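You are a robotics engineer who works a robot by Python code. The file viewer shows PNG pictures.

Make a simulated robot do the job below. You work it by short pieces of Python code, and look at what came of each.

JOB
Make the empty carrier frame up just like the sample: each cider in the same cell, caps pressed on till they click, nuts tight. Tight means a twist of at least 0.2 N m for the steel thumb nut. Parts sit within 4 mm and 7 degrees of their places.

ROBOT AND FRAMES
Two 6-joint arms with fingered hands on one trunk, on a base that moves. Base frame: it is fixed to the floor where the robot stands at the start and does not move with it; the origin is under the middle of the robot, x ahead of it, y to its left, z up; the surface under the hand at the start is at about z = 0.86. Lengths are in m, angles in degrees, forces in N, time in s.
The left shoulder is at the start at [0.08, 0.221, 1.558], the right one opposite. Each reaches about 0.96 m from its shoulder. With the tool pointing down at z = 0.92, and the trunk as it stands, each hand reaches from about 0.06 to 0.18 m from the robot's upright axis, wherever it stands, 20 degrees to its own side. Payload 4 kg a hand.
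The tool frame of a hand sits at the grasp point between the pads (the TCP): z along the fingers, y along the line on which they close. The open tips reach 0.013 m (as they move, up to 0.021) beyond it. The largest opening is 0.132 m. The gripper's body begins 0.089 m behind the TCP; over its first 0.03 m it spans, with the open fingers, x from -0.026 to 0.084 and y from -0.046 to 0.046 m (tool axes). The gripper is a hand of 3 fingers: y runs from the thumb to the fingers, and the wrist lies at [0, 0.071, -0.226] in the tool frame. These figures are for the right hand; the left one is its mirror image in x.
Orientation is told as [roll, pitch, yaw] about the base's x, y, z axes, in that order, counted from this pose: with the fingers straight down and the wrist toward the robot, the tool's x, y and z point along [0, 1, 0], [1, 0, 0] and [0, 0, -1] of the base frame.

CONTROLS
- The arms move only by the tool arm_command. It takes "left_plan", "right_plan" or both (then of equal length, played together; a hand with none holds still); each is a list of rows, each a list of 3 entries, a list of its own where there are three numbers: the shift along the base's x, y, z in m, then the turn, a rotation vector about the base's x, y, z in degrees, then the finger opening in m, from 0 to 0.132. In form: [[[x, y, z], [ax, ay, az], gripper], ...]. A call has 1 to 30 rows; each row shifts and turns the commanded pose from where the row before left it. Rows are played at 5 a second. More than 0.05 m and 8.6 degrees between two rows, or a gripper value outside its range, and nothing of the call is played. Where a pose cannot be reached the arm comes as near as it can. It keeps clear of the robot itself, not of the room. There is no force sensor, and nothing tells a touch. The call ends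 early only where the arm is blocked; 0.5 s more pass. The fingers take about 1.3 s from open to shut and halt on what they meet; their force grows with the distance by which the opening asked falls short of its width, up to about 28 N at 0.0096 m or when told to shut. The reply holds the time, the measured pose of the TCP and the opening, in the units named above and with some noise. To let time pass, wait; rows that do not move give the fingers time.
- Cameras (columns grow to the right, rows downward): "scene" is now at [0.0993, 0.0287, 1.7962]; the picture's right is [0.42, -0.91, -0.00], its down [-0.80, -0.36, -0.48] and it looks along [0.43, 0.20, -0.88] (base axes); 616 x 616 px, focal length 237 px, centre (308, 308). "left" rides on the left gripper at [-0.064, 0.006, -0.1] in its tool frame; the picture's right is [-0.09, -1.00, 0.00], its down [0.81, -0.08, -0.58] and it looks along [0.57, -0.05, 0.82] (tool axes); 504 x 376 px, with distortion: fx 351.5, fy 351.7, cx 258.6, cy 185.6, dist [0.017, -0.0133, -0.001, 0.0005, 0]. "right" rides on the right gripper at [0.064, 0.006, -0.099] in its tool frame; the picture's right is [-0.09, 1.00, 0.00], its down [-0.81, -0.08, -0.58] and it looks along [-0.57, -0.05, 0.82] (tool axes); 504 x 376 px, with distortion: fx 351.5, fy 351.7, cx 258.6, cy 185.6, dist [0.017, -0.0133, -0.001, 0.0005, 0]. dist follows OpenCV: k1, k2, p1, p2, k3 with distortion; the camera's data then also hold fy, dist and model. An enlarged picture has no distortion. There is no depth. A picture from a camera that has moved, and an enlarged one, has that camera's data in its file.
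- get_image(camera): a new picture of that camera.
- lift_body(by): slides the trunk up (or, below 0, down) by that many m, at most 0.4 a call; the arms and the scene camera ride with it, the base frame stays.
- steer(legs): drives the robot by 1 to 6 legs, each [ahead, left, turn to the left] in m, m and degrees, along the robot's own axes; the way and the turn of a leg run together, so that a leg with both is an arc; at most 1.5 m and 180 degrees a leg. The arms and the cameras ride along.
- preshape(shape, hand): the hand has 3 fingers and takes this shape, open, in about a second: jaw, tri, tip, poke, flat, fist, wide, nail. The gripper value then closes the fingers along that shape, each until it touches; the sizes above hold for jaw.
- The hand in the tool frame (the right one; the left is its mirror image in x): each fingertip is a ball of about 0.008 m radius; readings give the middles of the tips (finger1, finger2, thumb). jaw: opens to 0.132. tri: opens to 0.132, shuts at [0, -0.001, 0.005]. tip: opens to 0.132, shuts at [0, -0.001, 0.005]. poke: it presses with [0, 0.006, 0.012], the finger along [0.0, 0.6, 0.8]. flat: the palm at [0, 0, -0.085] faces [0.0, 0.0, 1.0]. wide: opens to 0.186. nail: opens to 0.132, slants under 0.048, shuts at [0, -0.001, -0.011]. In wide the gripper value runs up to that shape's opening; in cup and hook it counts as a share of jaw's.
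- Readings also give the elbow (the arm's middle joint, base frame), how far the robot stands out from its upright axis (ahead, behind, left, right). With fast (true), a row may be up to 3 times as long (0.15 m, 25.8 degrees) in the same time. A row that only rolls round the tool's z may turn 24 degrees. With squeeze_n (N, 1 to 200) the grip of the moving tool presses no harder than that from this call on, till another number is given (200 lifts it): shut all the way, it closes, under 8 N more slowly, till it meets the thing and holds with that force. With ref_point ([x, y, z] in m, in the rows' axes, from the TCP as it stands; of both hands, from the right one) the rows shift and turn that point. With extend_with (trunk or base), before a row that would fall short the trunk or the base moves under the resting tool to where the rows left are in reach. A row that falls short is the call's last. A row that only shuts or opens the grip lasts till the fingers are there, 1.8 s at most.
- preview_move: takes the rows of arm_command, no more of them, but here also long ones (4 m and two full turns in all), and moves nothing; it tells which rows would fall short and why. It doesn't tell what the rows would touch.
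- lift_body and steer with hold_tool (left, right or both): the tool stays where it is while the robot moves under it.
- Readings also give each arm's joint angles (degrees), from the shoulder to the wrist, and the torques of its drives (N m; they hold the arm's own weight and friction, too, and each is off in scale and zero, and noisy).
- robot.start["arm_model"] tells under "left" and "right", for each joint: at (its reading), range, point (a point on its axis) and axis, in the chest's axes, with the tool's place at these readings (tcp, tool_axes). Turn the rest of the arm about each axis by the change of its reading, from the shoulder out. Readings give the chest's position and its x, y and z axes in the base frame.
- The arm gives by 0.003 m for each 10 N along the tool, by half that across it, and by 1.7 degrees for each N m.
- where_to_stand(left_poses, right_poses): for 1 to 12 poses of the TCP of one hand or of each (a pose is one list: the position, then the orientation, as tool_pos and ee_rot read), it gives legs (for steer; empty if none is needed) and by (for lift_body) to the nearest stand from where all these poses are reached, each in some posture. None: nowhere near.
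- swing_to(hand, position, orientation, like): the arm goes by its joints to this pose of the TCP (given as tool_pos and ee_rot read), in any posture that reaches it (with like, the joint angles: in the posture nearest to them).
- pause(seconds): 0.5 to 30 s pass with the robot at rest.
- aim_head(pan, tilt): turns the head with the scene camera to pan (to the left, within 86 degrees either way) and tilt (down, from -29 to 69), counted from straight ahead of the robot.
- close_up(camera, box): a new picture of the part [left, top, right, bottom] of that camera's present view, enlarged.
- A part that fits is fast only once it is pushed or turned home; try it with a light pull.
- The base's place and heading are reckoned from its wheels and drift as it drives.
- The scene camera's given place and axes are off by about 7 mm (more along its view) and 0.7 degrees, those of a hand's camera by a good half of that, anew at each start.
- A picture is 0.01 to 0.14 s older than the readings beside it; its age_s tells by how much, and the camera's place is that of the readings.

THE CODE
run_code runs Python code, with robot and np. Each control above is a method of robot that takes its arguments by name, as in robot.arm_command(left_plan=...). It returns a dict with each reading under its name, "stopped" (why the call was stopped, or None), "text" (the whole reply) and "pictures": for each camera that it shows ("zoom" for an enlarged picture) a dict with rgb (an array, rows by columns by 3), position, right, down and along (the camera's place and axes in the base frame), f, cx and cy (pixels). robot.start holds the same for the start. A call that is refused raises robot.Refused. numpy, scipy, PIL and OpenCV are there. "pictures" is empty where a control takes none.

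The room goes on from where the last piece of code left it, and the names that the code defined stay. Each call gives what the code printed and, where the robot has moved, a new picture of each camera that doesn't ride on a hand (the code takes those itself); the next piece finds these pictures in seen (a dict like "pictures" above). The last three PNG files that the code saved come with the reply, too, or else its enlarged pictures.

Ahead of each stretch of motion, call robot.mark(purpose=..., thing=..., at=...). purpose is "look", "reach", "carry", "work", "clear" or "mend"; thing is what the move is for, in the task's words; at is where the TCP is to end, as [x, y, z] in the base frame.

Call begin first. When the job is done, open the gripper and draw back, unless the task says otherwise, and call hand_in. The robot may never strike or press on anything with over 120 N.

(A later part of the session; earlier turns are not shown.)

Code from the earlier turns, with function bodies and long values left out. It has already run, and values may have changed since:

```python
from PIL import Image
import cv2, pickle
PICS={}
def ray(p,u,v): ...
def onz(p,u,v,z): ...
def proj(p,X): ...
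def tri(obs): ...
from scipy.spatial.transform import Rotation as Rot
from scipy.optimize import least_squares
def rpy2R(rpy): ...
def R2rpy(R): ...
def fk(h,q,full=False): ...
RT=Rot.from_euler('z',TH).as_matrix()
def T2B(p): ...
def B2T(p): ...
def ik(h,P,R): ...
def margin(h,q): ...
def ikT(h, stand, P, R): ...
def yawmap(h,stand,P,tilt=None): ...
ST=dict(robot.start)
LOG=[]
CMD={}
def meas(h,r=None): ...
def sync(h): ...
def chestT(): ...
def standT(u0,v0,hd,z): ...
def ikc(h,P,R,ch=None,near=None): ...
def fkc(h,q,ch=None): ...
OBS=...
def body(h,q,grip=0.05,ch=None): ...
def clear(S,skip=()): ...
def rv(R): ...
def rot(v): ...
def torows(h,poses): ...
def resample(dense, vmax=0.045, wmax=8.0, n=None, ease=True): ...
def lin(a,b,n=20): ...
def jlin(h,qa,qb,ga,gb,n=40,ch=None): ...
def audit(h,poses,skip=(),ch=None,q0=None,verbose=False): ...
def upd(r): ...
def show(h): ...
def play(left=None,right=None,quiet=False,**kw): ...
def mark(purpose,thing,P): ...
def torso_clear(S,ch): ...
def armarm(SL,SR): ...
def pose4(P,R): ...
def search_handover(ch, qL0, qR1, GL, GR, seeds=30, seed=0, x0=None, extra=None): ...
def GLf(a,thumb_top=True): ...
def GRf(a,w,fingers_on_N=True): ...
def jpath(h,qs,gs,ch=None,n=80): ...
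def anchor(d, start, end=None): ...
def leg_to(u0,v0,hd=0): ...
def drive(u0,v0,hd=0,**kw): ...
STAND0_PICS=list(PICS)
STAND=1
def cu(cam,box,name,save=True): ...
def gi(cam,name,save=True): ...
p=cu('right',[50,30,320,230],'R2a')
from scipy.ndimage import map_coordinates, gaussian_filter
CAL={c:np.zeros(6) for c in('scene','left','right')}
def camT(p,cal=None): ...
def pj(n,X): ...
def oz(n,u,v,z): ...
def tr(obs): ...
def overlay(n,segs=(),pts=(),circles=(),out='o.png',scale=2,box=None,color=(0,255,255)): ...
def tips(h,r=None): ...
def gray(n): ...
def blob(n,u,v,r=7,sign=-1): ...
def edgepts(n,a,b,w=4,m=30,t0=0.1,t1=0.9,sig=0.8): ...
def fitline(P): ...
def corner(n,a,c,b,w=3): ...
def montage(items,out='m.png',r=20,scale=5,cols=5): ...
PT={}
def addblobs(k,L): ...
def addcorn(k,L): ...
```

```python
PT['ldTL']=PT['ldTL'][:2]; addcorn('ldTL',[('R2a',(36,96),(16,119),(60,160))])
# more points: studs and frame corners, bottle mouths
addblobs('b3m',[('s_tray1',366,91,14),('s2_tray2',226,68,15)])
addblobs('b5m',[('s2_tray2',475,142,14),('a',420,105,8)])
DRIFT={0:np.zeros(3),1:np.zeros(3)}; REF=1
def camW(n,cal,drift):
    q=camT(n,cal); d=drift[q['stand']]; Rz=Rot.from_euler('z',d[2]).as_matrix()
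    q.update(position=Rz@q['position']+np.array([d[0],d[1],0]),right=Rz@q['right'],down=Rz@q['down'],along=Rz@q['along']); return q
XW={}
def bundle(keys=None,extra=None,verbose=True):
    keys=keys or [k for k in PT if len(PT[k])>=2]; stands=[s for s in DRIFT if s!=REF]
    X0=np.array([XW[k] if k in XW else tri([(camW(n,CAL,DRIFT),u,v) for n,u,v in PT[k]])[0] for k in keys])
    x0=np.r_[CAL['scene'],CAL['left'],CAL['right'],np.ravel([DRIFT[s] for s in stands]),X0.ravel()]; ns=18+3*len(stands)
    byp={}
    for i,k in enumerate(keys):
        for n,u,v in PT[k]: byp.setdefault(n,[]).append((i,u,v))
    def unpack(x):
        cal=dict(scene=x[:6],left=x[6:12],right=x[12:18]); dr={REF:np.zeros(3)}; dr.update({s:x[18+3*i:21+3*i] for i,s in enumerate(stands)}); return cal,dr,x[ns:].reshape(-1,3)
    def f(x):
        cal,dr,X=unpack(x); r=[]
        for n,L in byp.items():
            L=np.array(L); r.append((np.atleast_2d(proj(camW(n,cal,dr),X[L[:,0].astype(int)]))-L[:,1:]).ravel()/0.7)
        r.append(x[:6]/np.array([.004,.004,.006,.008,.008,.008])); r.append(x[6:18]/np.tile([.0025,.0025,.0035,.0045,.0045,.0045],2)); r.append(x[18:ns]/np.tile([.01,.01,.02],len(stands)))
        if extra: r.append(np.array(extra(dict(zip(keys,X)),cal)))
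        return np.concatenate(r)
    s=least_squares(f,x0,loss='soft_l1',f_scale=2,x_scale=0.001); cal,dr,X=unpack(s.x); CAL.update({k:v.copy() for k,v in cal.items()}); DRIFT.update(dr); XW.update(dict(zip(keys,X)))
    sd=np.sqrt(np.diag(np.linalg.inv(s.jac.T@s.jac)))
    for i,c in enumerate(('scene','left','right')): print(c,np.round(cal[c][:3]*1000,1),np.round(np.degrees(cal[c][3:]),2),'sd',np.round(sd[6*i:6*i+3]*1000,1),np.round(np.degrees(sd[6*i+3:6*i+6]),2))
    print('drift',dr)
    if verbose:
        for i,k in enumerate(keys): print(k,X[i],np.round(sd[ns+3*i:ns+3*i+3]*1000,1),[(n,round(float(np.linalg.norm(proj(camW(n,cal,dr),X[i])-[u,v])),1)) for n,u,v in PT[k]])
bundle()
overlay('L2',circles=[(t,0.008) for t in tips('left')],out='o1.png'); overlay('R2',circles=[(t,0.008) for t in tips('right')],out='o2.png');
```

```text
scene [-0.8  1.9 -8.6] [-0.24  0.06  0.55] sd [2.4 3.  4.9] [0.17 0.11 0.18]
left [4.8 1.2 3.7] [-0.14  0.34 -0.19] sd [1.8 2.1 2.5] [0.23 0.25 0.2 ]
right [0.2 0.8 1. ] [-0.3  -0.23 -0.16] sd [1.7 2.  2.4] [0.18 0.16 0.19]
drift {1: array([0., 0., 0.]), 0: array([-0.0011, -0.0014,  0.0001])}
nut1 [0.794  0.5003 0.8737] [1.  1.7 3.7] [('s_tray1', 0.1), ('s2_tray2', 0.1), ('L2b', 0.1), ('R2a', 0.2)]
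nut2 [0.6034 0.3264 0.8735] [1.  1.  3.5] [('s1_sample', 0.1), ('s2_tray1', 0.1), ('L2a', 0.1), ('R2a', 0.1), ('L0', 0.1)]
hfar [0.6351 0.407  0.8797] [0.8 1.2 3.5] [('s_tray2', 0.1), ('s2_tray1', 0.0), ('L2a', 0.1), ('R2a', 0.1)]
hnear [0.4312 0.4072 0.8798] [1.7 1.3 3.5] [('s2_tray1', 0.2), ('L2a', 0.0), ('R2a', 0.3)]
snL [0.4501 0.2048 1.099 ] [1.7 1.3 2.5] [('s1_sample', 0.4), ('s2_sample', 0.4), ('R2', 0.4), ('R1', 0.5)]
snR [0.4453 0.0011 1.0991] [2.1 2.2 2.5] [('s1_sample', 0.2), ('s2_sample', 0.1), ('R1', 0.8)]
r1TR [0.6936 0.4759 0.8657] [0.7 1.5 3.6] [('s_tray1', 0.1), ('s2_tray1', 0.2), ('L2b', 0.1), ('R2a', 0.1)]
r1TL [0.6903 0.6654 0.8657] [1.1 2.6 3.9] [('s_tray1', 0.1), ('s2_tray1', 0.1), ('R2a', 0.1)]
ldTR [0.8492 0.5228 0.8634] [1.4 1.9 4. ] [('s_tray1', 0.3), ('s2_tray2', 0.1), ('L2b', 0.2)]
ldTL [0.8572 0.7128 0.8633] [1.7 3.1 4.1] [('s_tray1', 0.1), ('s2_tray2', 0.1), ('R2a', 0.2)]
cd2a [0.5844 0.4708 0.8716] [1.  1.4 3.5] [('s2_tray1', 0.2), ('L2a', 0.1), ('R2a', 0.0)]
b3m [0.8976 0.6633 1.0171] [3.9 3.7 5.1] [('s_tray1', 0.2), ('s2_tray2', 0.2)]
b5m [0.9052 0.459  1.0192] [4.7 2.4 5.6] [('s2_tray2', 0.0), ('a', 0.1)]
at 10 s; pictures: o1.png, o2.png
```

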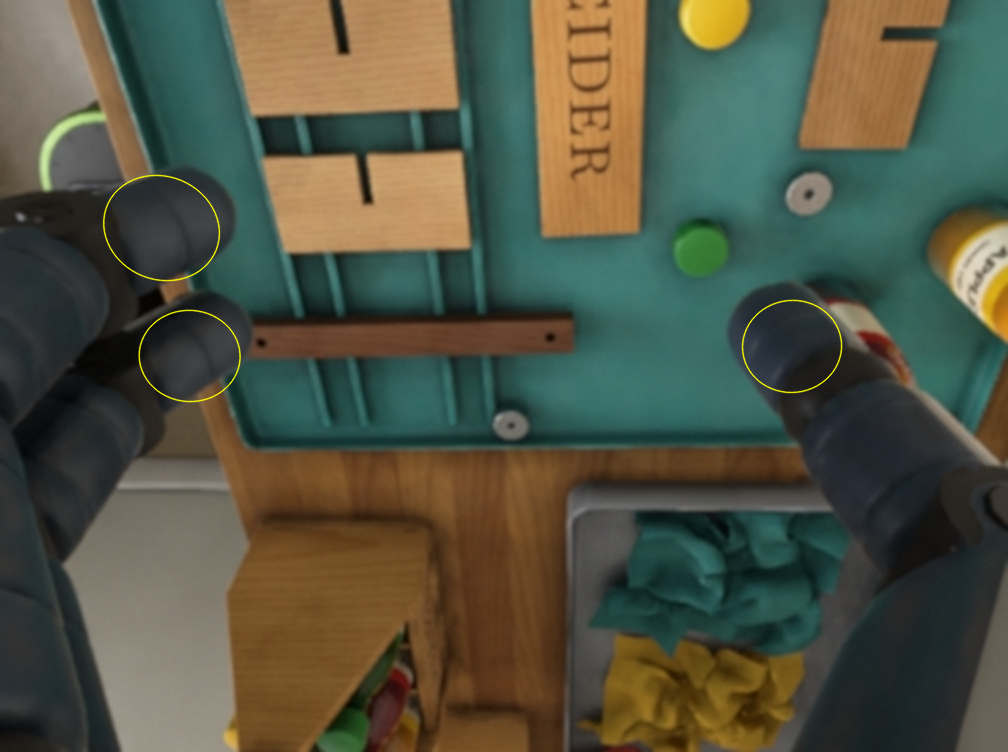

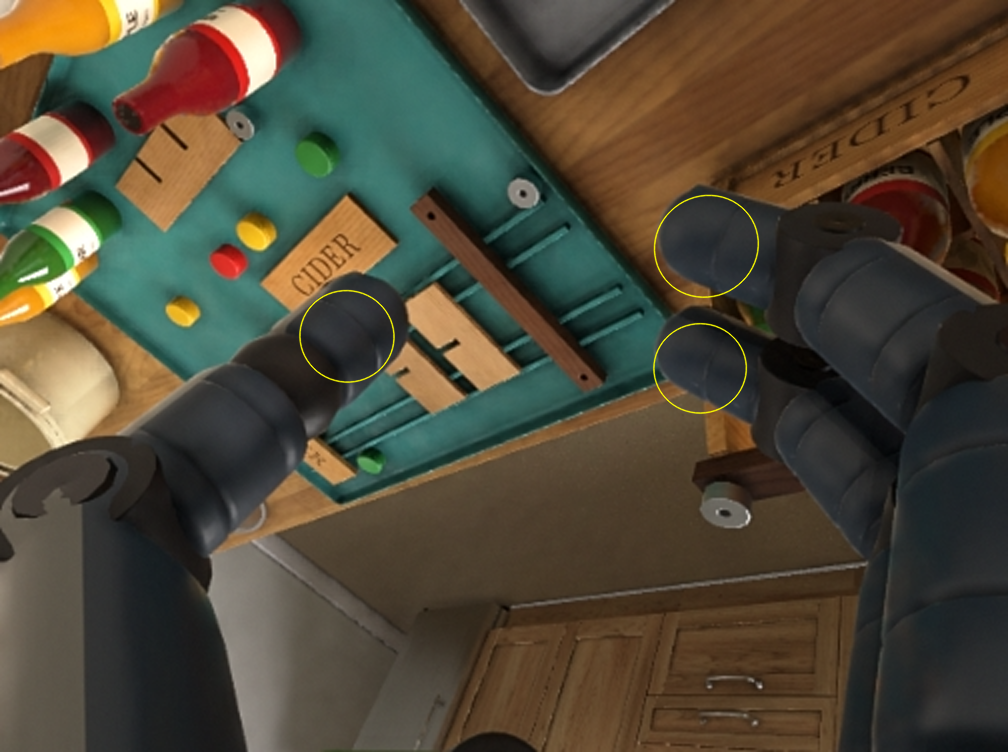

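```python
def crop(n,box,out,scale=4,grid=20,gamma=1.0):
    x0,y0,x1,y1=box; im=PICS[n]['rgb'][y0:y1,x0:x1]; im=(255*(im/255.)**gamma).astype(np.uint8); im=cv2.resize(im,None,fx=scale,fy=scale,interpolation=cv2.INTER_CUBIC).copy()
    for x in range((x0//grid+1)*grid,x1,grid):
        X=int((x-x0+.5)*scale); cv2.line(im,(X,0),(X,8),(0,255,255),1); cv2.putText(im,str(x),(X-12,20),0,0.4,(0,255,255))
        for y in range((y0//grid+1)*grid,y1,grid): cv2.circle(im,(X,int((y-y0+.5)*scale)),1,(0,255,255),-1)
    for y in range((y0//grid+1)*grid,y1,grid):
        Y=int((y-y0+.5)*scale); cv2.putText(im,str(y),(2,Y+4),0,0.4,(0,255,255))
    Image.fromarray(im).save(out)
crop('s1_frame',(340,235,560,515),'c1.png',4,gamma=0.75); crop('s1_frame',(60,160,200,450),'c2.png',4,gamma=0.75); crop('R1',(240,0,400,180),'c3.png',5,gamma=0.75)
```

```text
at 10 s; pictures: c1.png, c2.png, c3.png
```

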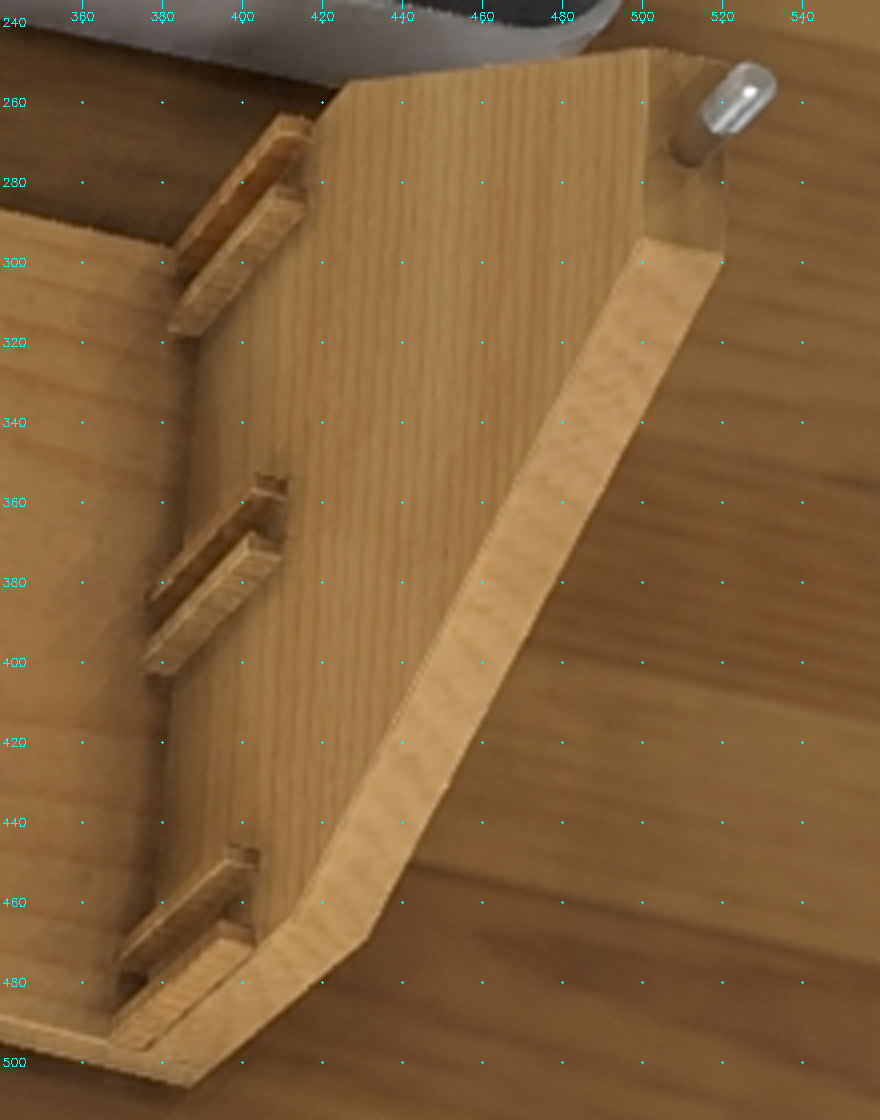

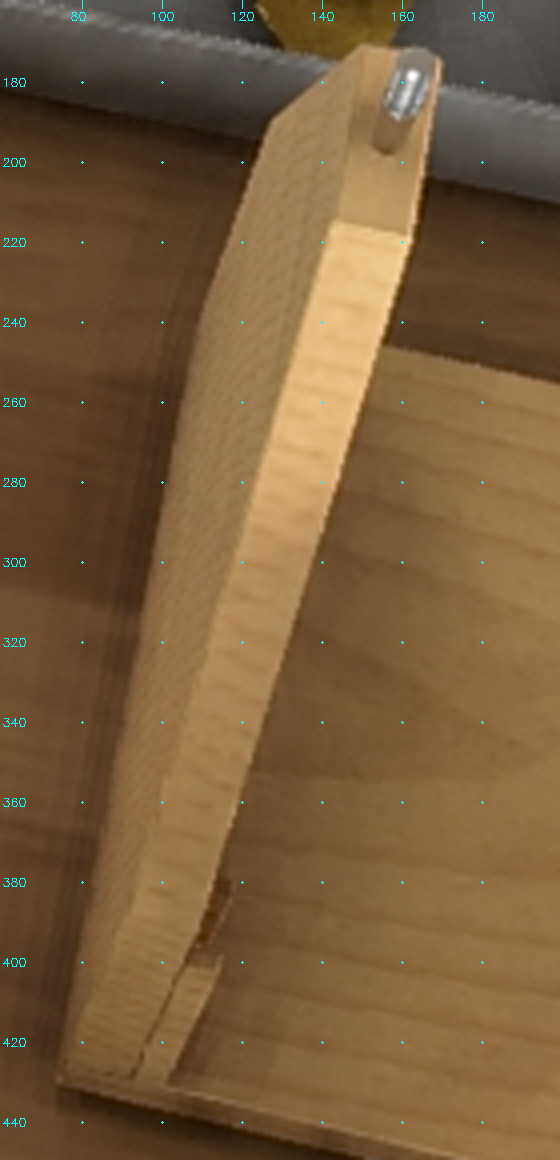

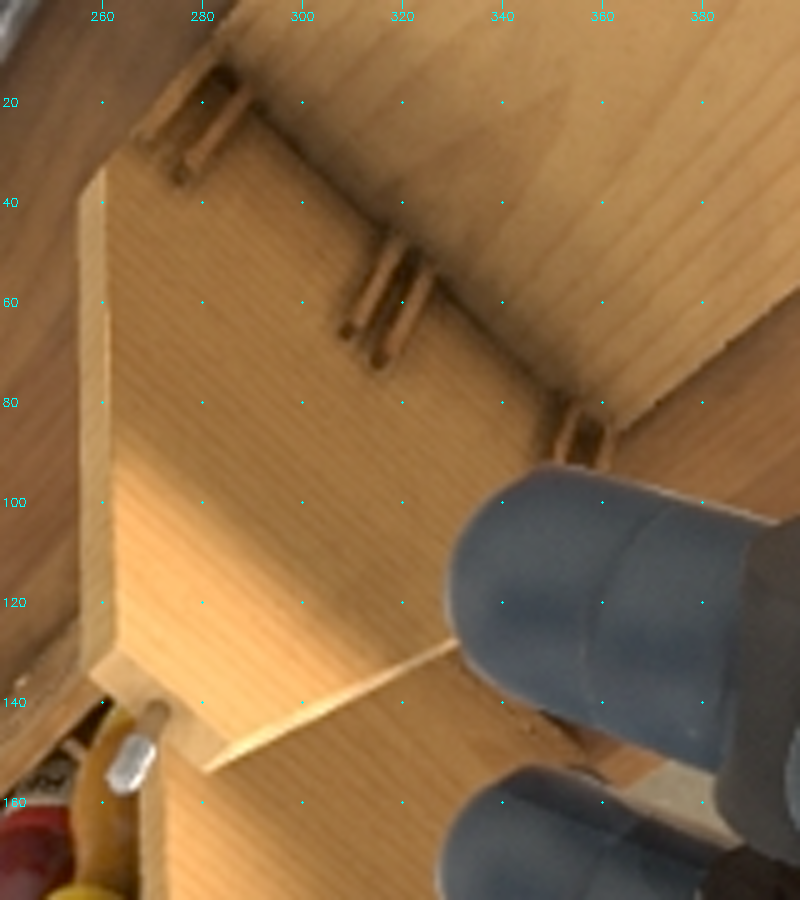

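```python
def camT(p,cal=None,drift=None):
    if isinstance(p,str): p=PICS[p]
    c=(cal or CAL)[p['cam']]
    R=RT.T@np.array([p['right'],p['down'],p['along']]).T; U,_,Vt=np.linalg.svd(R); R=U@Vt
    o=B2T(p['position'])+R@c[:3]; R=R@Rot.from_rotvec(c[3:]).as_matrix()
    d=(drift or DRIFT)[p['stand']]; Rz=Rot.from_euler('z',d[2]).as_matrix(); o=Rz@o+np.array([d[0],d[1],0]); R=Rz@R
    q=dict(p); q.update(position=o,right=R[:,0],down=R[:,1],along=R[:,2]); return q
camW=camT
FR=dict(cu=0.53,cv=-0.18,psi=0.0,z0=0.855,tf=0.008,D=0.072,Li=0.096,tw=0.012,hs=0.07,H=0.214,Dt=0.015,hst=0.026)
def fw(p,x,y,z):
    c,s=np.cos(p['psi']),np.sin(p['psi']); return np.array([p['cu']+c*x-s*y,p['cv']+s*x+c*y,p['z0']+z])
def fpts(p):
    D,Li,Dt,H,hs,tf=[p[k] for k in('D','Li','Dt','H','hs','tf')]; Lo=Li+p['tw']; Lm=Li+p['tw']/2; S=H+p['hst']
    return [('s1_frame',(387.5,506),(-D,-Lo,0)),('s1_frame',(432,468.5),(-D,-Lo,hs)),('s1_frame',(413,464),(-D,-Li,hs)),('s1_frame',(376,497),(-D,-Li,tf)),('s1_frame',(500.5,294),(-Dt,-Li,H)),('s1_frame',(520.5,299),(-Dt,-Lo,H)),
    ('s1_frame',(501.5,246.5),(Dt,-Li,H)),('s1_frame',(427,255),(D,-Li,hs)),('s1_frame',(528,255.5),(0,-Lm,S)),('s1_frame',(142,214.5),(-Dt,Lo,H)),('s1_frame',(162,219),(-Dt,Li,H)),('s1_frame',(150,170.5),(Dt,Lo,H)),('s1_frame',(170,175),(Dt,Li,H)),
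    ('s1_frame',(127,189.5),(D,Lo,hs)),('s1_frame',(163.5,176),(0,Lm,S)),('s1_frame',(74,431),(-D,Lo,0)),
    ('R1',(263.5,127.5),(Dt,Li,H)),('R1',(257.5,134),(Dt,Lo,H)),('R1',(281.5,154),(-Dt,Lo,H)),('R1',(260.5,33),(D,Li,hs)),('R1',(255,39),(D,Lo,hs)),('R1',(264,155),(0,Lm,S)),('R1',(362,85.5),(-D,Li,tf))]
def fitp(p,keys,resf,**kw):
    def f(x): q=dict(p); q.update(zip(keys,x)); return resf(q)
    s=least_squares(f,[p[k] for k in keys],x_scale=0.001,loss='soft_l1',f_scale=kw.get('fs',1.0)); q=dict(p); q.update(zip(keys,map(float,s.x))); return q,s
FR,s=fitp(FR,list(FR),lambda p:np.concatenate([pj(n,fw(p,*X))-uv for n,uv,X in fpts(p)]))
print({k:round(v,4) for k,v in FR.items()}); print(np.round(s.fun.reshape(-1,2),1).tolist())
def f2l(p,X):
    d=np.array(X)-[p['cu'],p['cv'],p['z0']]; c,s=np.cos(p['psi']),np.sin(p['psi']); return np.array([c*d[0]+s*d[1],-s*d[0]+c*d[1],d[2]])
def onplane(n,u,v,P0,N):
    o,d=ray(camT(n),u,v); return o+d*((np.array(P0)-o)@N)/(d@N)
Ny=fw(FR,0,1,0)-fw(FR,0,0,0)
for lab,uv in dict(backguide_top=(416,264.5),backguide2_top=(415.5,286),midA=(411,354.5),midB=(409.5,373),frA=(404,447),frB=(402.5,469)).items(): print(lab,f2l(FR,onplane('s1_frame',*uv,fw(FR,0,-FR['Li'],0),Ny)))
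for lab,uv in dict(b2=(381.5,317.5),b2w=(388.5,319.5),m1=(376,386.5),m2=(375,402),m2w=(382,404),f1=(369.5,476),f2=(366,494)).items(): print(lab,f2l(FR,oz('s1_frame',*uv,FR['z0']+FR['tf'])))
```

```text
{'cu': 0.5197, 'cv': -0.1877, 'psi': -0.0331, 'z0': 0.8554, 'tf': 0.0107, 'D': 0.0755, 'Li': 0.0963, 'tw': 0.0116, 'hs': 0.083, 'H': 0.2126, 'Dt': 0.0155, 'hst': 0.0225}
[[-0.2, -0.1], [-0.2, -0.1], [0.0, -0.0], [-0.8, 0.2], [-0.3, -0.1], [0.7, -0.4], [0.6, -0.0], [0.1, -0.5], [0.2, -0.5], [0.1, 0.7], [-0.1, 0.5], [0.0, -0.1], [-0.6, -0.4], [0.5, -0.3], [-0.1, 0.1], [-1.0, -0.5], [0.8, 0.1], [0.2, -0.0], [-0.4, -0.5], [1.2, -0.9], [1.3, 0.3], [1.5, -0.2], [-1.2, 2.4]]
backguide_top [ 0.0786 -0.0963  0.0614]
backguide2_top [ 0.0607 -0.0963  0.0635]
midA [ 0.0085 -0.0963  0.0642]
midB [-0.0049 -0.0963  0.0638]
frA [-0.0573 -0.0963  0.0633]
frB [-0.0725 -0.0963  0.0634]
b2 [ 0.0588 -0.0909  0.0107]
b2w [ 0.0584 -0.0958  0.0107]
m1 [ 0.0047 -0.091   0.0107]
m2 [-0.0071 -0.0912  0.0107]
m2w [-0.0074 -0.096   0.0107]
f1 [-0.0616 -0.0915  0.0107]
f2 [-0.0748 -0.0902  0.0107]
at 10 s; pictures: none, as the robot has not moved
```

```python
def quad(n,C,z,w=3):
    out=[]
    for i in range(4):
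        try: uv=corner(n,C[i-1],C[i],C[(i+1)%4],w)
        except Exception as e: uv=C[i]
        out.append(oz(n,*uv,z))
    out=np.array(out); c=out.mean(0); e1=(out[1]-out[0]+out[2]-out[3])/2; e2=(out[0]-out[3]+out[1]-out[2])/2
    print('centre',c,'len',round(np.linalg.norm(e1),4),'wid',round(np.linalg.norm(e2),4),'dir',round(np.degrees(np.arctan2(e1[1],e1[0])),2),'wdir',round(np.degrees(np.arctan2(e2[1],e2[0])),2)); return out
q=quad('s2_tray1',[(143,72),(359,149),(327,211),(108,131)],0.8657); print(q)
q=quad('s2_tray2',[(170,227),(366,303),(334,355),(134,274)],0.8634); print(q)
q=quad('s2_tray1',[(305,262),(232,401),(153,371),(232,232)],0.8716); print(q)
q=quad('L2a',[(273,153),(79,159),(55,61),(265,53)],0.8716); print(q)
q=quad('s2_tray1',[(435,219),(300,499),(267,487),(403,210)],0.8797); print(q)
print('cd2 slot',[oz('L2a',u,v,0.8716) for u,v in((153,57),(165,56),(172,108),(161,108))])
print('rail2',[oz('s2_tray3',u,v,0.8737) for u,v in((305,188),(121,431),(210,467))])
print('ld slots',[oz('L2b',u,v,0.8634) for u,v in((461,30),(455,45),(394,45),(397,30))])
crop('s2_tray1',(90,50,380,230),'c1.png',4); crop('s2_tray2',(120,210,400,380),'c2.png',4)
```

```text
centre [0.6611 0.5702 0.8657] len 0.1895 wid 0.0619 dir -89.06 wdir 1.06
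[[0.6905 0.6655 0.8657]
 [0.6935 0.476  0.8657]
 [0.6317 0.4748 0.8657]
 [0.6286 0.6644 0.8657]]
centre [0.8221 0.6191 0.8634] len 0.1898 wid 0.062 dir -92.43 wdir -2.45
[[0.8571 0.7126 0.8634]
 [0.8492 0.5229 0.8634]
 [0.7871 0.5256 0.8634]
 [0.7952 0.7151 0.8634]]
centre [0.5222 0.5023 0.8716] len 0.1247 wid 0.0622 dir 179.77 wdir -89.09
[[0.5845 0.4708 0.8716]
 [0.4609 0.4716 0.8716]
 [0.4588 0.5335 0.8716]
 [0.5847 0.5333 0.8716]]
centre [0.5224 0.502  0.8716] len 0.1241 wid 0.0621 dir 179.97 wdir -90.07
[[0.5843 0.4709 0.8716]
 [0.4603 0.4711 0.8716]
 [0.4603 0.5331 0.8716]
 [0.5844 0.5331 0.8716]]
centre [0.5333 0.4071 0.8797] len 0.2359 wid 0.0258 dir 179.96 wdir -90.0
[[0.6512 0.3941 0.8797]
 [0.4153 0.3943 0.8797]
 [0.4154 0.4201 0.8797]
 [0.6512 0.42   0.8797]]
cd2 slot [array([0.5195, 0.5332, 0.8716]), array([0.5266, 0.5335, 0.8716]), array([0.5257, 0.5023, 0.8716]), array([0.519 , 0.5025, 0.8716])]
rail2 [array([0.6184, 0.8952, 0.8737]), array([0.428 , 0.8946, 0.8737]), array([0.4292, 0.8329, 0.8737])]
ld slots [array([0.8525, 0.5881, 0.8634]), array([0.8514, 0.5813, 0.8634]), array([0.8212, 0.5825, 0.8634]), array([0.8211, 0.5894, 0.8634])]
at 10 s; pictures: c1.png, c2.png
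```

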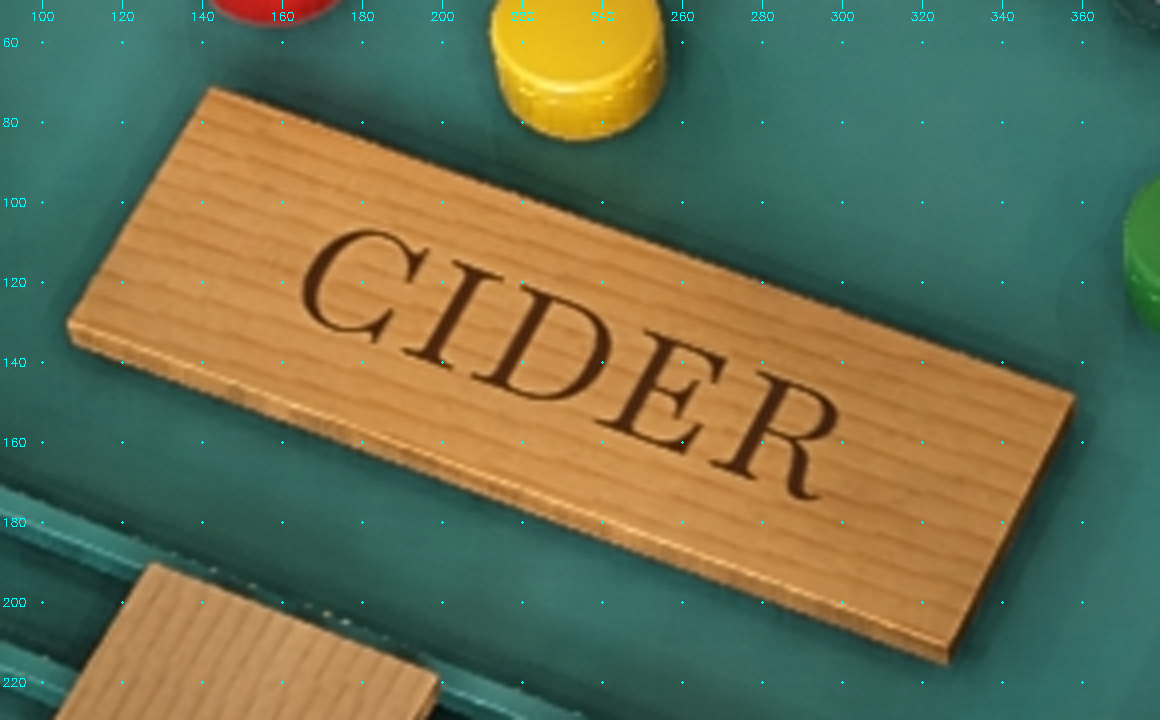

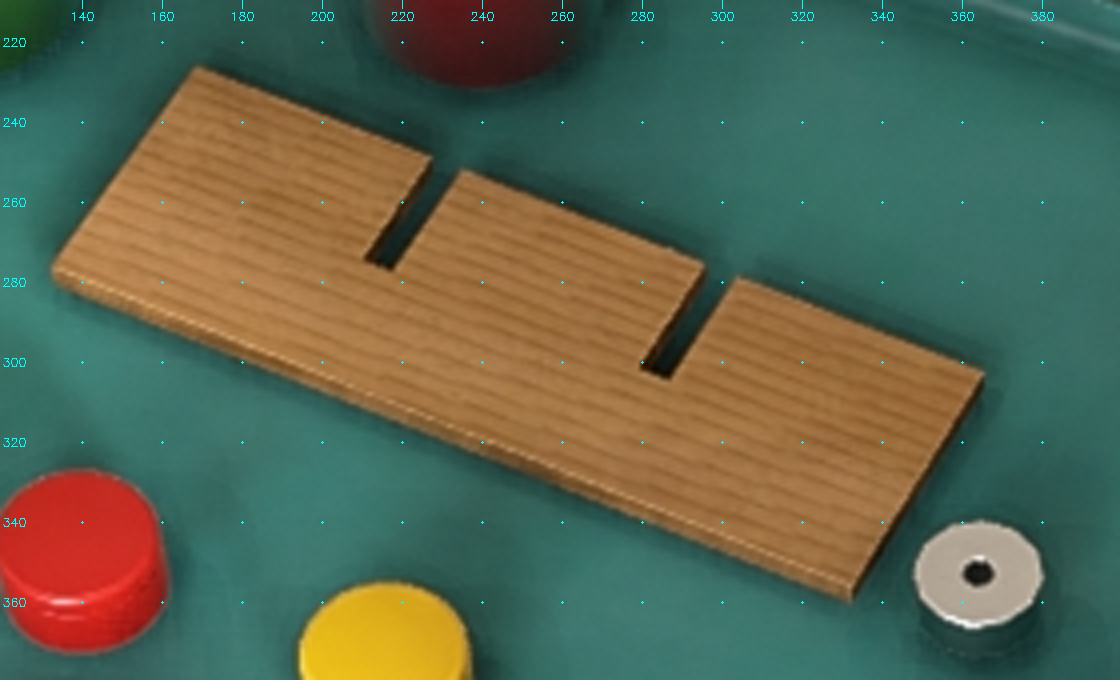

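```python
print('gcap',tr([('s2_tray1',392,109),('L2b',198,274),('R2a',199,91),('s_tray1',576,410)]))
print('ycap',tr([('s2_tray1',234,57.5),('R2a',143,162),('s_tray1',418,387)]))
print('rcap',tr([('s2_tray1',157,28),('R2a',118,190),('s_tray1',340,373)]))
ZC=0.875
print('ycap2',oz('s_tray1',187,345,ZC),'rcap2',oz('s_tray1',322,191,ZC),'gcap2',oz('s2_tray3',278,483,ZC))
for k,n,uv in(('b1','s_tray1',(106,90)),('b2','s_tray1',(221,108)),('b3','s_tray1',(366,91)),('b4','s_tray1',(132,347)),('b5','s2_tray2',(475,142)),('b6','s2_tray2',(493,248))):
    uv=blob(n,*uv,r=14); print(k,uv,oz(n,*uv,1.018))
print('b6 mouth',tr([('s2_tray2',493,248),('R2a',27,55),('s_tray2',427,37)]))
crop('s_tray1',(80,60,480,290),'c1.png',3); crop('s2_tray2',(400,120,560,420),'c2.png',3)
```

```text
gcap (array([0.7337, 0.4642, 0.8724]), [0.0008, 0.0009, 0.0004, 0.001])
ycap (array([0.7289, 0.6009, 0.8712]), [0.0007, 0.0008, 0.001])
rcap (array([0.7289, 0.6707, 0.8712]), [0.0013, 0.0016, 0.001])
ycap2 [0.7277 0.8067 0.875 ] rcap2 [0.9182 0.7704 0.875 ] gcap2 [0.436  0.7902 0.875 ]
b1 (np.float64(104.37635952690313), np.float64(89.98086737580218)) [0.8582 0.8707 1.018 ]
b2 (np.float64(219.70393454934666), np.float64(108.92491715101895)) [0.8577 0.77   1.018 ]
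b3 (np.float64(365.9168541585546), np.float64(95.28953137620799)) [0.8969 0.6625 1.018 ]
b4 (np.float64(130.65106282692702), np.float64(346.99829767788947)) [0.6201 0.7219 1.018 ]
b5 (np.float64(474.35080773114174), np.float64(143.06842923569496)) [0.9064 0.4594 1.018 ]
b6 (np.float64(491.80730646978054), np.float64(249.21623602726598)) [0.8164 0.4102 1.018 ]
b6 mouth (array([0.8176, 0.4096, 1.0183]), [0.0002, 0.0004, 0.0005])
at 10 s; pictures: c1.png, c2.png
```

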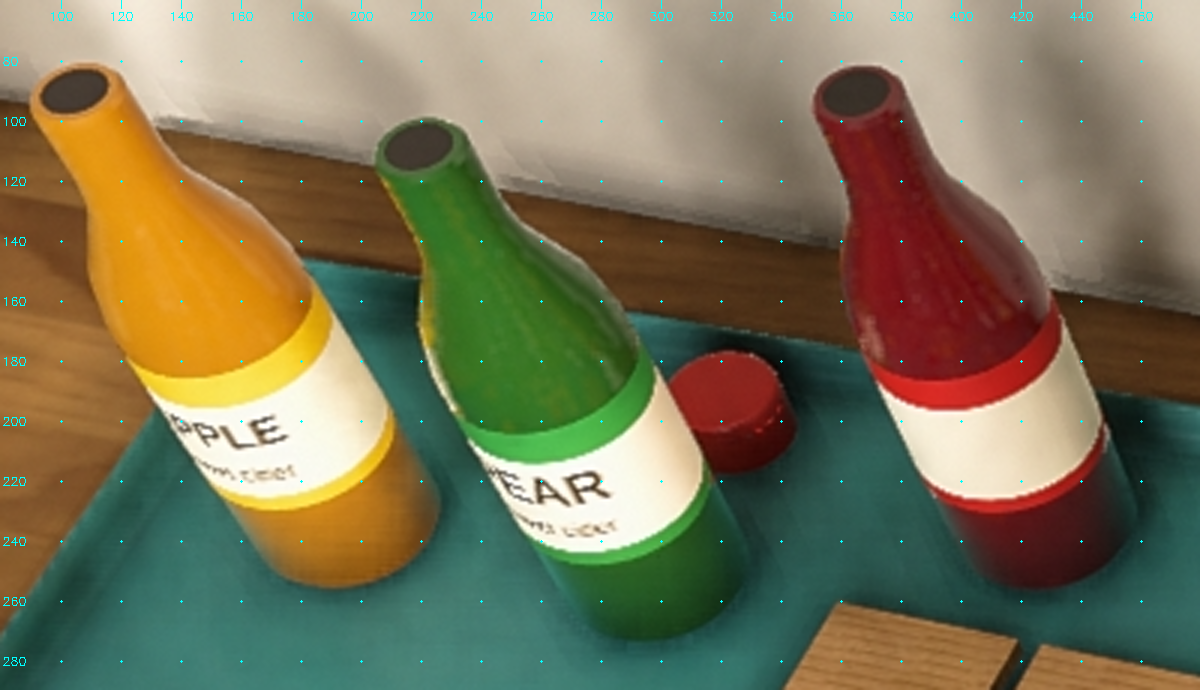

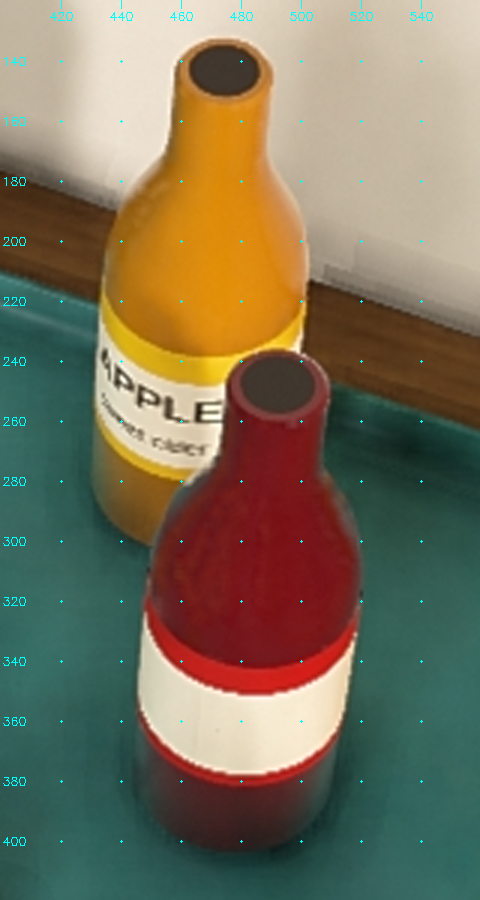

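```python
ZT=0.858
BOT=dict(b1=(0.8582,0.8707),b2=(0.8577,0.770),b3=(0.8976,0.6633),b4=(0.6201,0.7215),b5=(0.9058,0.4592),b6=(0.8172,0.4098))
CAP=dict(g1=(0.7337,0.4642),y1=(0.7289,0.6009),r1=(0.7289,0.6707),y2=(0.7297,0.8087),r2=(0.9208,0.7723),g2=(0.437,0.792))
for n in BOT: OBS.pop(n,None)
CYL={}
def setbottle(n,u,v,z0=ZT,capped=False):
    CYL[n]=(u,v,0.028,z0,z0+0.112); CYL[n+'n']=(u,v,0.0165 if capped else 0.014,z0,z0+(0.164 if capped else 0.16))
for n,(u,v) in BOT.items(): setbottle(n,u,v)
for n,(u,v) in CAP.items(): CYL[n]=(u,v,0.016,ZT,ZT+0.015)
CYL['nut1']=(0.794,0.5003,0.0125,ZT,ZT+0.016); CYL['nut2']=(0.6034,0.3264,0.0125,ZT,ZT+0.016)
OBS['table']=([0.345,-0.45,0.80],[1.0,2.5,ZT]); OBS.pop('fwL'); OBS.pop('fwR')
OBS['sample']=([0.37,-0.01,0.86],[0.526,0.215,1.035]); OBS['sampleH']=([0.43,-0.016,0.86],[0.466,0.222,1.105]); OBS['side']=([-1,-0.6,0],[1.2,-0.455,2.5])
def wall_d(S):
    # distance of spheres to the frame's end walls with their studs
    p=FR; X=np.array([f2l(p,s[:3]) for s in S]); ax=np.abs(X[:,0]); z=X[:,2]; dy=np.maximum(np.abs(np.abs(X[:,1])-p['Li']-p['tw']/2)-p['tw']/2,0)
    n=np.array([p['H']-p['hs'],p['D']-p['Dt']]); n/=np.linalg.norm(n)
    d2=np.max([ax-p['D'],z-p['H']-0.024,(ax-p['D'])*n[0]+(z-p['hs'])*n[1],0*z],0)
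    return np.hypot(d2,dy)-S[:,3]
def clear(S,skip=()):
    best=(9,None,None); D={}
    for n,(lo,hi) in OBS.items(): D[n]=np.linalg.norm(np.maximum(np.maximum(np.array(lo)-S[:,:3],S[:,:3]-np.array(hi)),0),axis=1)-S[:,3]
    for n,(u,v,r,z0,z1) in CYL.items(): D[n]=np.hypot(np.maximum(np.hypot(S[:,0]-u,S[:,1]-v)-r,0),np.maximum(S[:,2]-z1,0))-S[:,3]
    if np.abs(S[:,1]-FR['cv']).min()<0.3: D['frame']=wall_d(S)
    for n,d in D.items():
        if n in skip: continue
        i=int(d.argmin())
        if d[i]<best[0]: best=(round(float(d[i]),3),n,i)
    return best
def board(c,ang,z): # ang: direction of the text (board x)
    return pose4([c[0],c[1],z],Rot.from_euler('z',ang,degrees=True).as_matrix())
B_rail1=board((0.6611,0.5702),-89.0,ZT+0.004); B_ld=board((0.8221,0.6191),-92.45,ZT+0.003)
B_rail2=board((0.5235,0.864),180.1,0.8697); B_cd2=board((0.5223,0.5020),180,0.8686); B_cd1=board((0.5223,0.5900),180,0.8686)
def chz(z): c,Rc=chestT(); c=c.copy(); c[2]=z; return c,Rc
for z in(1.558,1.50,1.46,1.43):
    print(z)
    for nm,B,aa in(('rail1',B_rail1,(0.055,0.045,0.0)),('ld',B_ld,(0.06,0.05,0,-0.05,-0.06))):
        for a in aa:
            T=B@GLf(a); P=T[:3,3].copy(); P[2]=ZT+0.013; q=ikc('left',P,T[:3,:3],chz(z))
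            print('  ',nm,a,None if q is None else (np.round(q),clear(body('left',q,0.072,chz(z)),('table',))))
```

```text
1.558
   rail1 0.055 (array([ 13.,  13.,   0.,  65.,  12., -39., 162.]), (0.032, 'g1', 29))
   rail1 0.045 (array([ 14.,  14.,   0.,  65.,  13., -39., 160.]), (0.041, 'g1', 29))
   rail1 0.0 (array([ 19.,  16.,   0.,  61.,  18., -40., 152.]), (0.013, 'y1', 29))
   ld 0.06 None
   ld 0.05 None
   ld 0 None
   ld -0.05 None
   ld -0.06 None
1.5
   rail1 0.055 (array([ 13.,  11.,   0.,  78.,  10., -50., 165.]), (0.032, 'g1', 29))
   rail1 0.045 (array([ 14.,  11.,   0.,  78.,  11., -50., 163.]), (0.041, 'g1', 29))
   rail1 0.0 (array([ 19.,  13.,   0.,  75.,  15., -50., 156.]), (0.013, 'y1', 29))
   ld 0.06 None
   ld 0.05 None
   ld 0 None
   ld -0.05 None
   ld -0.06 None
1.46
   rail1 0.055 (array([ 13.,  11.,   0.,  85.,   9., -56., 166.]), (0.032, 'g1', 29))
   rail1 0.045 (array([ 14.,  11.,   0.,  85.,  10., -57., 165.]), (0.041, 'g1', 29))
   rail1 0.0 (array([ 19.,  13.,   0.,  82.,  14., -57., 158.]), (0.013, 'y1', 29))
   ld 0.06 (array([ 14.,  46.,   0.,  27.,  18., -36., 153.]), (0.027, 'y1', 28))
   ld 0.05 (array([ 15.,  48.,   0.,  24.,  20., -34., 150.]), (0.022, 'y1', 28))
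   ld 0 None
   ld -0.05 None
   ld -0.06 None
1.43
   rail1 0.055 (array([ 13.,  11.,   0.,  90.,   9., -61., 167.]), (0.032, 'g1', 29))
   rail1 0.045 (array([ 14.,  11.,   0.,  90.,   9., -61., 166.]), (0.041, 'g1', 29))
   rail1 0.0 (array([ 19.,  13.,   0.,  87.,  13., -62., 160.]), (0.012, 'y1', 29))
   ld 0.06 (array([ 14.,  43.,   0.,  40.,  15., -44., 157.]), (0.027, 'y1', 28))
   ld 0.05 (array([ 15.,  43.,   0.,  38.,  16., -44., 155.]), (0.022, 'y1', 28))
   ld 0 (array([ 19.,  51.,   0.,  24.,  22., -38., 145.]), (0.012, 'b3', 32))
   ld -0.05 None
   ld -0.06 None
at 10 s; pictures: none, as the robot has not moved
```

```python
CH=chz(1.45)
for h in('left','right'): print(h,clear(body(h,np.array(ST[h+'_joint angles']),0.06,CH)))
def Bfinal(x,nsign,y=0.0,dz=0.0):   # board upright in the frame, text face toward nsign*u
    Rf=Rot.from_euler('z',FR['psi']).as_matrix(); N=Rf@np.array([nsign,0,0.]); W=np.array([0,0,1.])
    return pose4(fw(FR,x,y,0.010+0.031+dz),np.c_[np.cross(W,N),W,N])
T=B_rail1@GLf(0.055); qL0=ikc('left',T[:3,3]+[0,0,0.1],T[:3,:3],CH)
for x,ns,fn in((0.067,1,False),(0,1,False),(-0.067,-1,True)):
  for dz in(0,0.06,0.11,0.16):
    T=Bfinal(x,ns,dz=dz)@GRf(0.0,0.021,fn); q=ikc('right',T[:3,3],T[:3,:3],CH); print(x,dz,T[:3,3],np.round(q),clear(body('right',q,0.01,CH)),clear(body('right',q,0.01,CH),('frame','table')))
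T=Bfinal(0.067,1,dz=0.12)@GRf(0.0,0.021,False); qR1=ikc('right',T[:3,3],T[:3,:3],CH)
BH1,xh1=search_handover(CH,qL0,qR1,GLf(0.055),GRf(0.0,0.021,False),seeds=5)
```

```text
left (0.114, 'b4n', 25)
right (0.027, 'sampleH', 11)
0.067 0 [ 0.5867 -0.1899  0.9174] [ 24.   4.   0. 104.  15. -70. 158.] (0.004, 'gtray', 29) (0.004, 'gtray', 29)
0.067 0.06 [ 0.5867 -0.1899  0.9774] [ 24.   6.   0. 111.  14. -79. 160.] (0.036, 'frame', 22) (0.048, 'gtray', 26)
0.067 0.11 [ 0.5867 -0.1899  1.0274] [ 24.   9.   0. 116.  14. -87. 162.] (0.055, 'frame', 22) (0.084, 'sampleH', 12)
0.067 0.16 [ 0.5867 -0.1899  1.0774] [ 24.  14.   0. 120.  14. -95. 164.] (0.074, 'frame', 22) (0.078, 'sample', 8)
0 0 [ 0.5197 -0.1877  0.9174] [ 28.  -6.   0. 114.  17. -71. 154.] (0.011, 'frame', 22) (0.059, 'gtray', 32)
0 0.06 [ 0.5197 -0.1877  0.9774] [ 28.  -3.   0. 121.  17. -81. 157.] (0.011, 'frame', 22) (0.092, 'gtray', 29)
0 0.11 [ 0.5197 -0.1877  1.0274] [ 28.   1.   0. 126.  17. -90. 160.] (0.03, 'frame', 22) (0.109, 'sampleH', 13)
0 0.16 [ 0.5197 -0.1877  1.0774] [ 28.   6.   0. 131.  17. -99. 162.] (0.074, 'frame', 22) (0.107, 'sample', 10)
-0.067 0 [ 0.4527 -0.1855  0.9174] [ 34. -15.   0. 122.  21. -73. 148.] (0.024, 'frame', 22) (0.109, 'sample', 14)
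-0.067 0.06 [ 0.4527 -0.1855  0.9774] [ 34. -12.   0. 130.  20. -83. 152.] (0.044, 'frame', 22) (0.123, 'sampleH', 21)
-0.067 0.11 [ 0.4527 -0.1855  1.0274] [ 34.  -8.   0. 136.  20. -92. 155.] (0.063, 'frame', 22) (0.128, 'sampleH', 21)
-0.067 0.16 [ 0.4527 -0.1855  1.0774] [  34.   -2.    0.  140.   21. -102.  159.] (0.083, 'frame', 22) (0.136, 'sample', 11)
192 pos [0.6283 0.2127 1.3184] L [-0.97 -0.23  0.  ] W [ 0.15 -0.64  0.75] N [-0.17  0.73  0.66] aa 0.04
     [ -1.  24.   0. 129.  77. -85. 154.] 18 0.149 0.099
     [  -3.   44.    0.   98.   93. -103.  142.] 12 0.045 0.189
200 pos [0.6589 0.2576 1.2865] L [-1.   -0.1   0.02] W [ 0.07 -0.54  0.84] N [-0.07  0.84  0.54] aa 0.04
     [  9.  23.   0. 115.  97. -86. 139.] 29 0.135 0.106
     [ -10.   45.    0.   96.   76. -101.  141.] 14 0.045 0.183
204 pos [0.6507 0.2751 1.2476] L [-0.91 -0.41  0.04] W [ 0.35 -0.72  0.6 ] N [-0.22  0.56  0.8 ] aa 0.04
     [  2.  21.   0. 129.  65. -90. 154.] 18 0.162 0.085
     [  -8.   44.    0.   74.  101. -103.  122.] 12 0.045 0.182
at 10 s; pictures: none, as the robot has not moved
```

```python
# grey tray front rim: a line seen from two places
def line_from(obs):
    Ns=[];ds=[]
    for n,a,b in obs:
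        c,d=fitline(edgepts(n,a,b,2)); o,d1=ray(camT(n),*(c-d*50)); _,d2=ray(camT(n),*(c+d*50)); N=np.cross(d1,d2); N/=np.linalg.norm(N); Ns.append(N); ds.append(N@o)
    return np.array(Ns),np.array(ds)
for z in(0.86,0.88,0.90,0.92): print(z,oz('s1_frame',300,207,z),oz('s1_frame',480,240,z),oz('L2',285,300,z),oz('L1',310,200,z))
CH=chestT()
T=B_rail1@GLf(0.055); qL0=ikc('left',T[:3,3]+[0,0,0.1],T[:3,:3],CH)
T=Bfinal(0.067,1,dz=0.12)@GRf(0.0,0.021,False); qR1=ikc('right',T[:3,3],T[:3,:3],CH)
BH1,xh1=search_handover(CH,qL0,qR1,GLf(0.055),GRf(0.0,0.021,False),seeds=5,extra=lambda B:300*max(0,B[2,3]-1.2))
T=B_rail1@GLf(0.055); Pg=T[:3,3].copy(); Pg[2]=ZT+0.013; Rg=T[:3,:3]
pl=resample(lin(CMD['left'],(Pg+[0,0,0.115],Rg,0.08))); audit('left',pl)
```

```text
0.86 [ 0.6572 -0.219   0.86  ] [ 0.6579 -0.3512  0.86  ] [0.6474 0.1073 0.86  ] [0.6322 0.0225 0.86  ]
0.88 [ 0.6453 -0.2142  0.88  ] [ 0.6459 -0.3436  0.88  ] [0.6471 0.1322 0.88  ] [0.6329 0.0369 0.88  ]
0.9 [ 0.6333 -0.2094  0.9   ] [ 0.634 -0.336  0.9  ] [0.6468 0.1571 0.9   ] [0.6336 0.0513 0.9   ]
0.92 [ 0.6214 -0.2046  0.92  ] [ 0.622  -0.3284  0.92  ] [0.6466 0.182  0.92  ] [0.6342 0.0656 0.92  ]
176 pos [0.5417 0.1204 1.1697] L [-0.73  0.22  0.64] W [ 0.3  -0.74  0.6 ] N [0.61 0.63 0.48] aa 0.04
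     [-11.  15.   0.  92.  93. -95. 147.] 20 0.066 0.04
     [ 11.   9.   0. 102.  83. -94. 151.] 21 0.073 0.046
176 pos [0.5451 0.1288 1.1698] L [-0.73  0.19  0.66] W [ 0.33 -0.75  0.58] N [0.6  0.64 0.48] aa 0.04
     [-10.  15.   0.  92.  92. -94. 148.] 21 0.068 0.04
     [ 10.  10.   0. 100.  84. -94. 151.] 21 0.075 0.049
176 pos [0.5469 0.1297 1.1739] L [-0.74  0.2   0.64] W [ 0.33 -0.73  0.6 ] N [0.59 0.65 0.47] aa 0.04
     [ -9.  15.   0.  93.  93. -94. 148.] 21 0.071 0.04
     [  9.  11.   0. 100.  82. -95. 152.] 20 0.08 0.051
left 7 rows; joint margin (np.float64(5.4), 6) max dq 6.6 clear ((0.108, 'g1', 26), 6) q end [ 13.  11.   0.  88.   9. -59. 167.]
at 10 s; pictures: none, as the robot has not moved
```

```python
OBS['gtray']=([0.635,-0.37,0.86],[0.92,0.27,0.915])
MOUNT={}
MS={'left':[],'right':[]}
def nomcam(p):
    R=RT.T@np.array([p['right'],p['down'],p['along']]).T; U,_,Vt=np.linalg.svd(R); return B2T(p['position']),U@Vt
def addmount(h,p,r):
    P,R=meas(h,r); o,Rc=nomcam(p); MS[h].append(np.r_[R.T@(o-P),rv(R.T@Rc)])
    m=np.mean(MS[h],0); MOUNT[h]=(m[:3],rot(m[3:]))
for n,h,r in(('L0','left',robot.start),('L1','left',LOG[0]),('L2','left',LOG[1]),('R0','right',robot.start),('R1','right',LOG[0]),('R2','right',LOG[1])): addmount(h,PICS[n],r)
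def tcp_of(p):
    if isinstance(p,str): p=PICS[p]
    o,Rc=nomcam(p); t,Rm=MOUNT[p['cam']]; R=Rc@Rm.T; return o-R@t,R
_seenlog={'left':1,'right':1}
def look(h,name,save=True):
    p=gi(h,name,save)
    if _seenlog[h]!=len(LOG)-1: addmount(h,p,ST); _seenlog[h]=len(LOG)-1
    P,R=tcp_of(p); print(name,'tcp',P,'err mm',np.round((P-CMD[h][0])*1000,1),'rot',np.round(rv(R@CMD[h][1].T),2)); return p
mark('reach','rear side rail',Pg)
r=play(left=pl)
look('left','L3'); print(p['st'].keys(), robot.get_image(camera='left').keys())
```

```text
left P [0.6633 0.5142 0.9852] rpy [   0.    -0.2 -179.1] err mm [ 1.3 -1.  -0.8] rot [-0.   0.2 -0.1] grip 0.0787 q [12.7, 10.2, 0.0, 88.8, 8.5, -60.0, 166.8] tq [0.06, 9.43, -0.2, 7.58, 0.13, 0.33, -0.02]
L3 tcp [0.6634 0.514  0.9846] err mm [ 1.4 -1.2 -1.4] rot [ 0.06  0.19 -0.09]
dict_keys(['stopped', '1.87 times; it has an f, cx and cy of its own']) dict_keys(['stopped', 'text', 'taken', 'pictures'])
at 12 s; pictures: scene, L3.png
```

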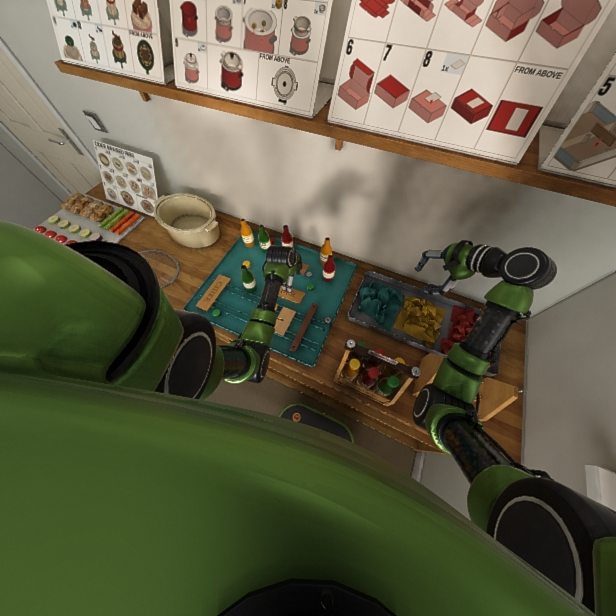

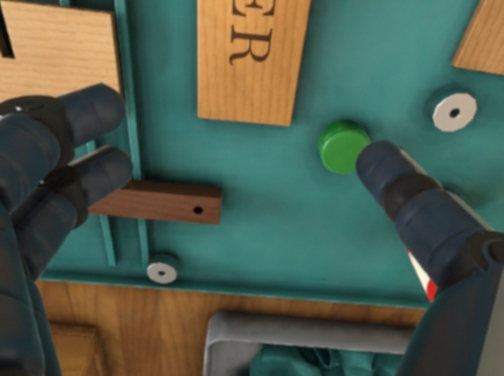

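```python
def zoom_at(cam,ref,X,name,mag=4,save=False):
    # enlarged picture of the present view about the point X (ref: a present full picture)
    p=PICS[ref]; H,W=p['rgb'].shape[:2]; u,v=pj(ref,X); w,h=W/mag,H/mag
    x0=np.clip(u-w/2,0,W-w); y0=np.clip(v-h/2,0,H-h); return cu(cam,[x0,y0,x0+w,y0+h],name,save)
def autoblob(k,n,rad=0.0042):
    X=XW[k]; c=camT(n); r=rad*c['f']/np.linalg.norm(X-c['position']); u,v=pj(n,X)
    g=gaussian_filter(gray(n),r/3); R=int(r*1.3); sub=g[max(0,int(v)-R):int(v)+R+1,max(0,int(u)-R):int(u)+R+1]; i,j=np.unravel_index(sub.argmin(),sub.shape)
    o=(n,*blob(n,max(0,int(u)-R)+j,max(0,int(v)-R)+i,r*(1.4 if k[0]=='h' else 1.1))); PT[k].append(o); return o
new=[]
for k in('nut1','nut2','hfar'):
    zoom_at('left','L3',XW[k],'L3'+k,mag=3); new.append(autoblob(k,'L3'+k))
addcorn('r1TR',[('L3',(311,0),(290,125),(198,117))]); addcorn('r1BR',[('L3',(290,125),(198,117),(197,0)),('s2_tray1',(359,149),(327,211),(108,131)),('L2b',(131,254),(26,258),(15,0)),('R2a',(231,126),(277,173),(250,198))])
montage(new+PT['r1BR'],r=20,scale=4,cols=7); bundle()
gi('right','R3',False); zoom_at('right','R3',Pg+[0,0,0.06],'R3z',mag=2.5,save=True);
```

```text
scene [ -0.7   2.4 -11.2] [-0.2   0.04  0.52] sd [2.2 2.9 3.6] [0.15 0.11 0.17]
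left [3.8 0.1 2.5] [-0.25  0.47 -0.12] sd [0.6 1.6 2. ] [0.08 0.08 0.17]
right [ 0.3  0.9 -0.2] [-0.3  -0.24 -0.24] sd [1.6 2.  2.1] [0.17 0.15 0.17]
drift {1: array([0., 0., 0.]), 0: array([-0.001 , -0.0023,  0.0001])}
nut1 [0.7945 0.5007 0.8742] [0.6 0.8 2.5] [('s_tray1', 0.1), ('s2_tray2', 0.0), ('L2b', 0.3), ('R2a', 0.2), ('L3nut1', 0.1)]
nut2 [0.6037 0.3263 0.8734] [0.6 0.7 2.5] [('s1_sample', 0.1), ('s2_tray1', 0.1), ('L2a', 0.4), ('R2a', 0.1), ('L0', 0.1), ('L3nut2', 0.2)]
hfar [0.6353 0.4072 0.8796] [0.5 0.7 2.4] [('s_tray2', 0.2), ('s2_tray1', 0.0), ('L2a', 0.3), ('R2a', 0.1), ('L3hfar', 0.1)]
hnear [0.4309 0.4073 0.8794] [0.8 1.  2.7] [('s2_tray1', 0.2), ('L2a', 0.1), ('R2a', 0.3)]
snL [0.4499 0.2043 1.0993] [1.2 1.3 2.2] [('s1_sample', 0.4), ('s2_sample', 0.4), ('R2', 0.3), ('R1', 0.5)]
snR [0.4452 0.0001 1.0995] [1.7 1.9 2.2] [('s1_sample', 0.1), ('s2_sample', 0.2), ('R1', 0.8)]
r1TR [0.6938 0.4763 0.8658] [0.5 0.7 2.5] [('s_tray1', 0.2), ('s2_tray1', 0.2), ('L2b', 0.1), ('R2a', 0.1), ('L3', 0.2)]
r1TL [0.6905 0.6663 0.8659] [1.  1.4 2.9] [('s_tray1', 0.0), ('s2_tray1', 0.1), ('R2a', 0.1)]
ldTR [0.8498 0.5234 0.8638] [0.8 0.9 2.7] [('s_tray1', 0.3), ('s2_tray2', 0.2), ('L2b', 0.3)]
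ldTL [0.8577 0.7138 0.8637] [1.4 1.8 3.1] [('s_tray1', 0.1), ('s2_tray2', 0.1), ('R2a', 0.2)]
cd2a [0.5845 0.4712 0.8715] [0.6 0.8 2.6] [('s2_tray1', 0.2), ('L2a', 0.1), ('R2a', 0.0)]
b3m [0.8981 0.6642 1.0178] [3.7 2.9 4.6] [('s_tray1', 0.2), ('s2_tray2', 0.2)]
b5m [0.9059 0.4595 1.0199] [4.5 2.  5.2] [('s2_tray2', 0.0), ('a', 0.1)]
r1BR [0.6318 0.4752 0.8657] [0.5 0.7 2.6] [('L3', 0.1), ('s2_tray1', 0.2), ('L2b', 0.1), ('R2a', 0.3)]
at 12 s; pictures: m.png, R3z.png
```

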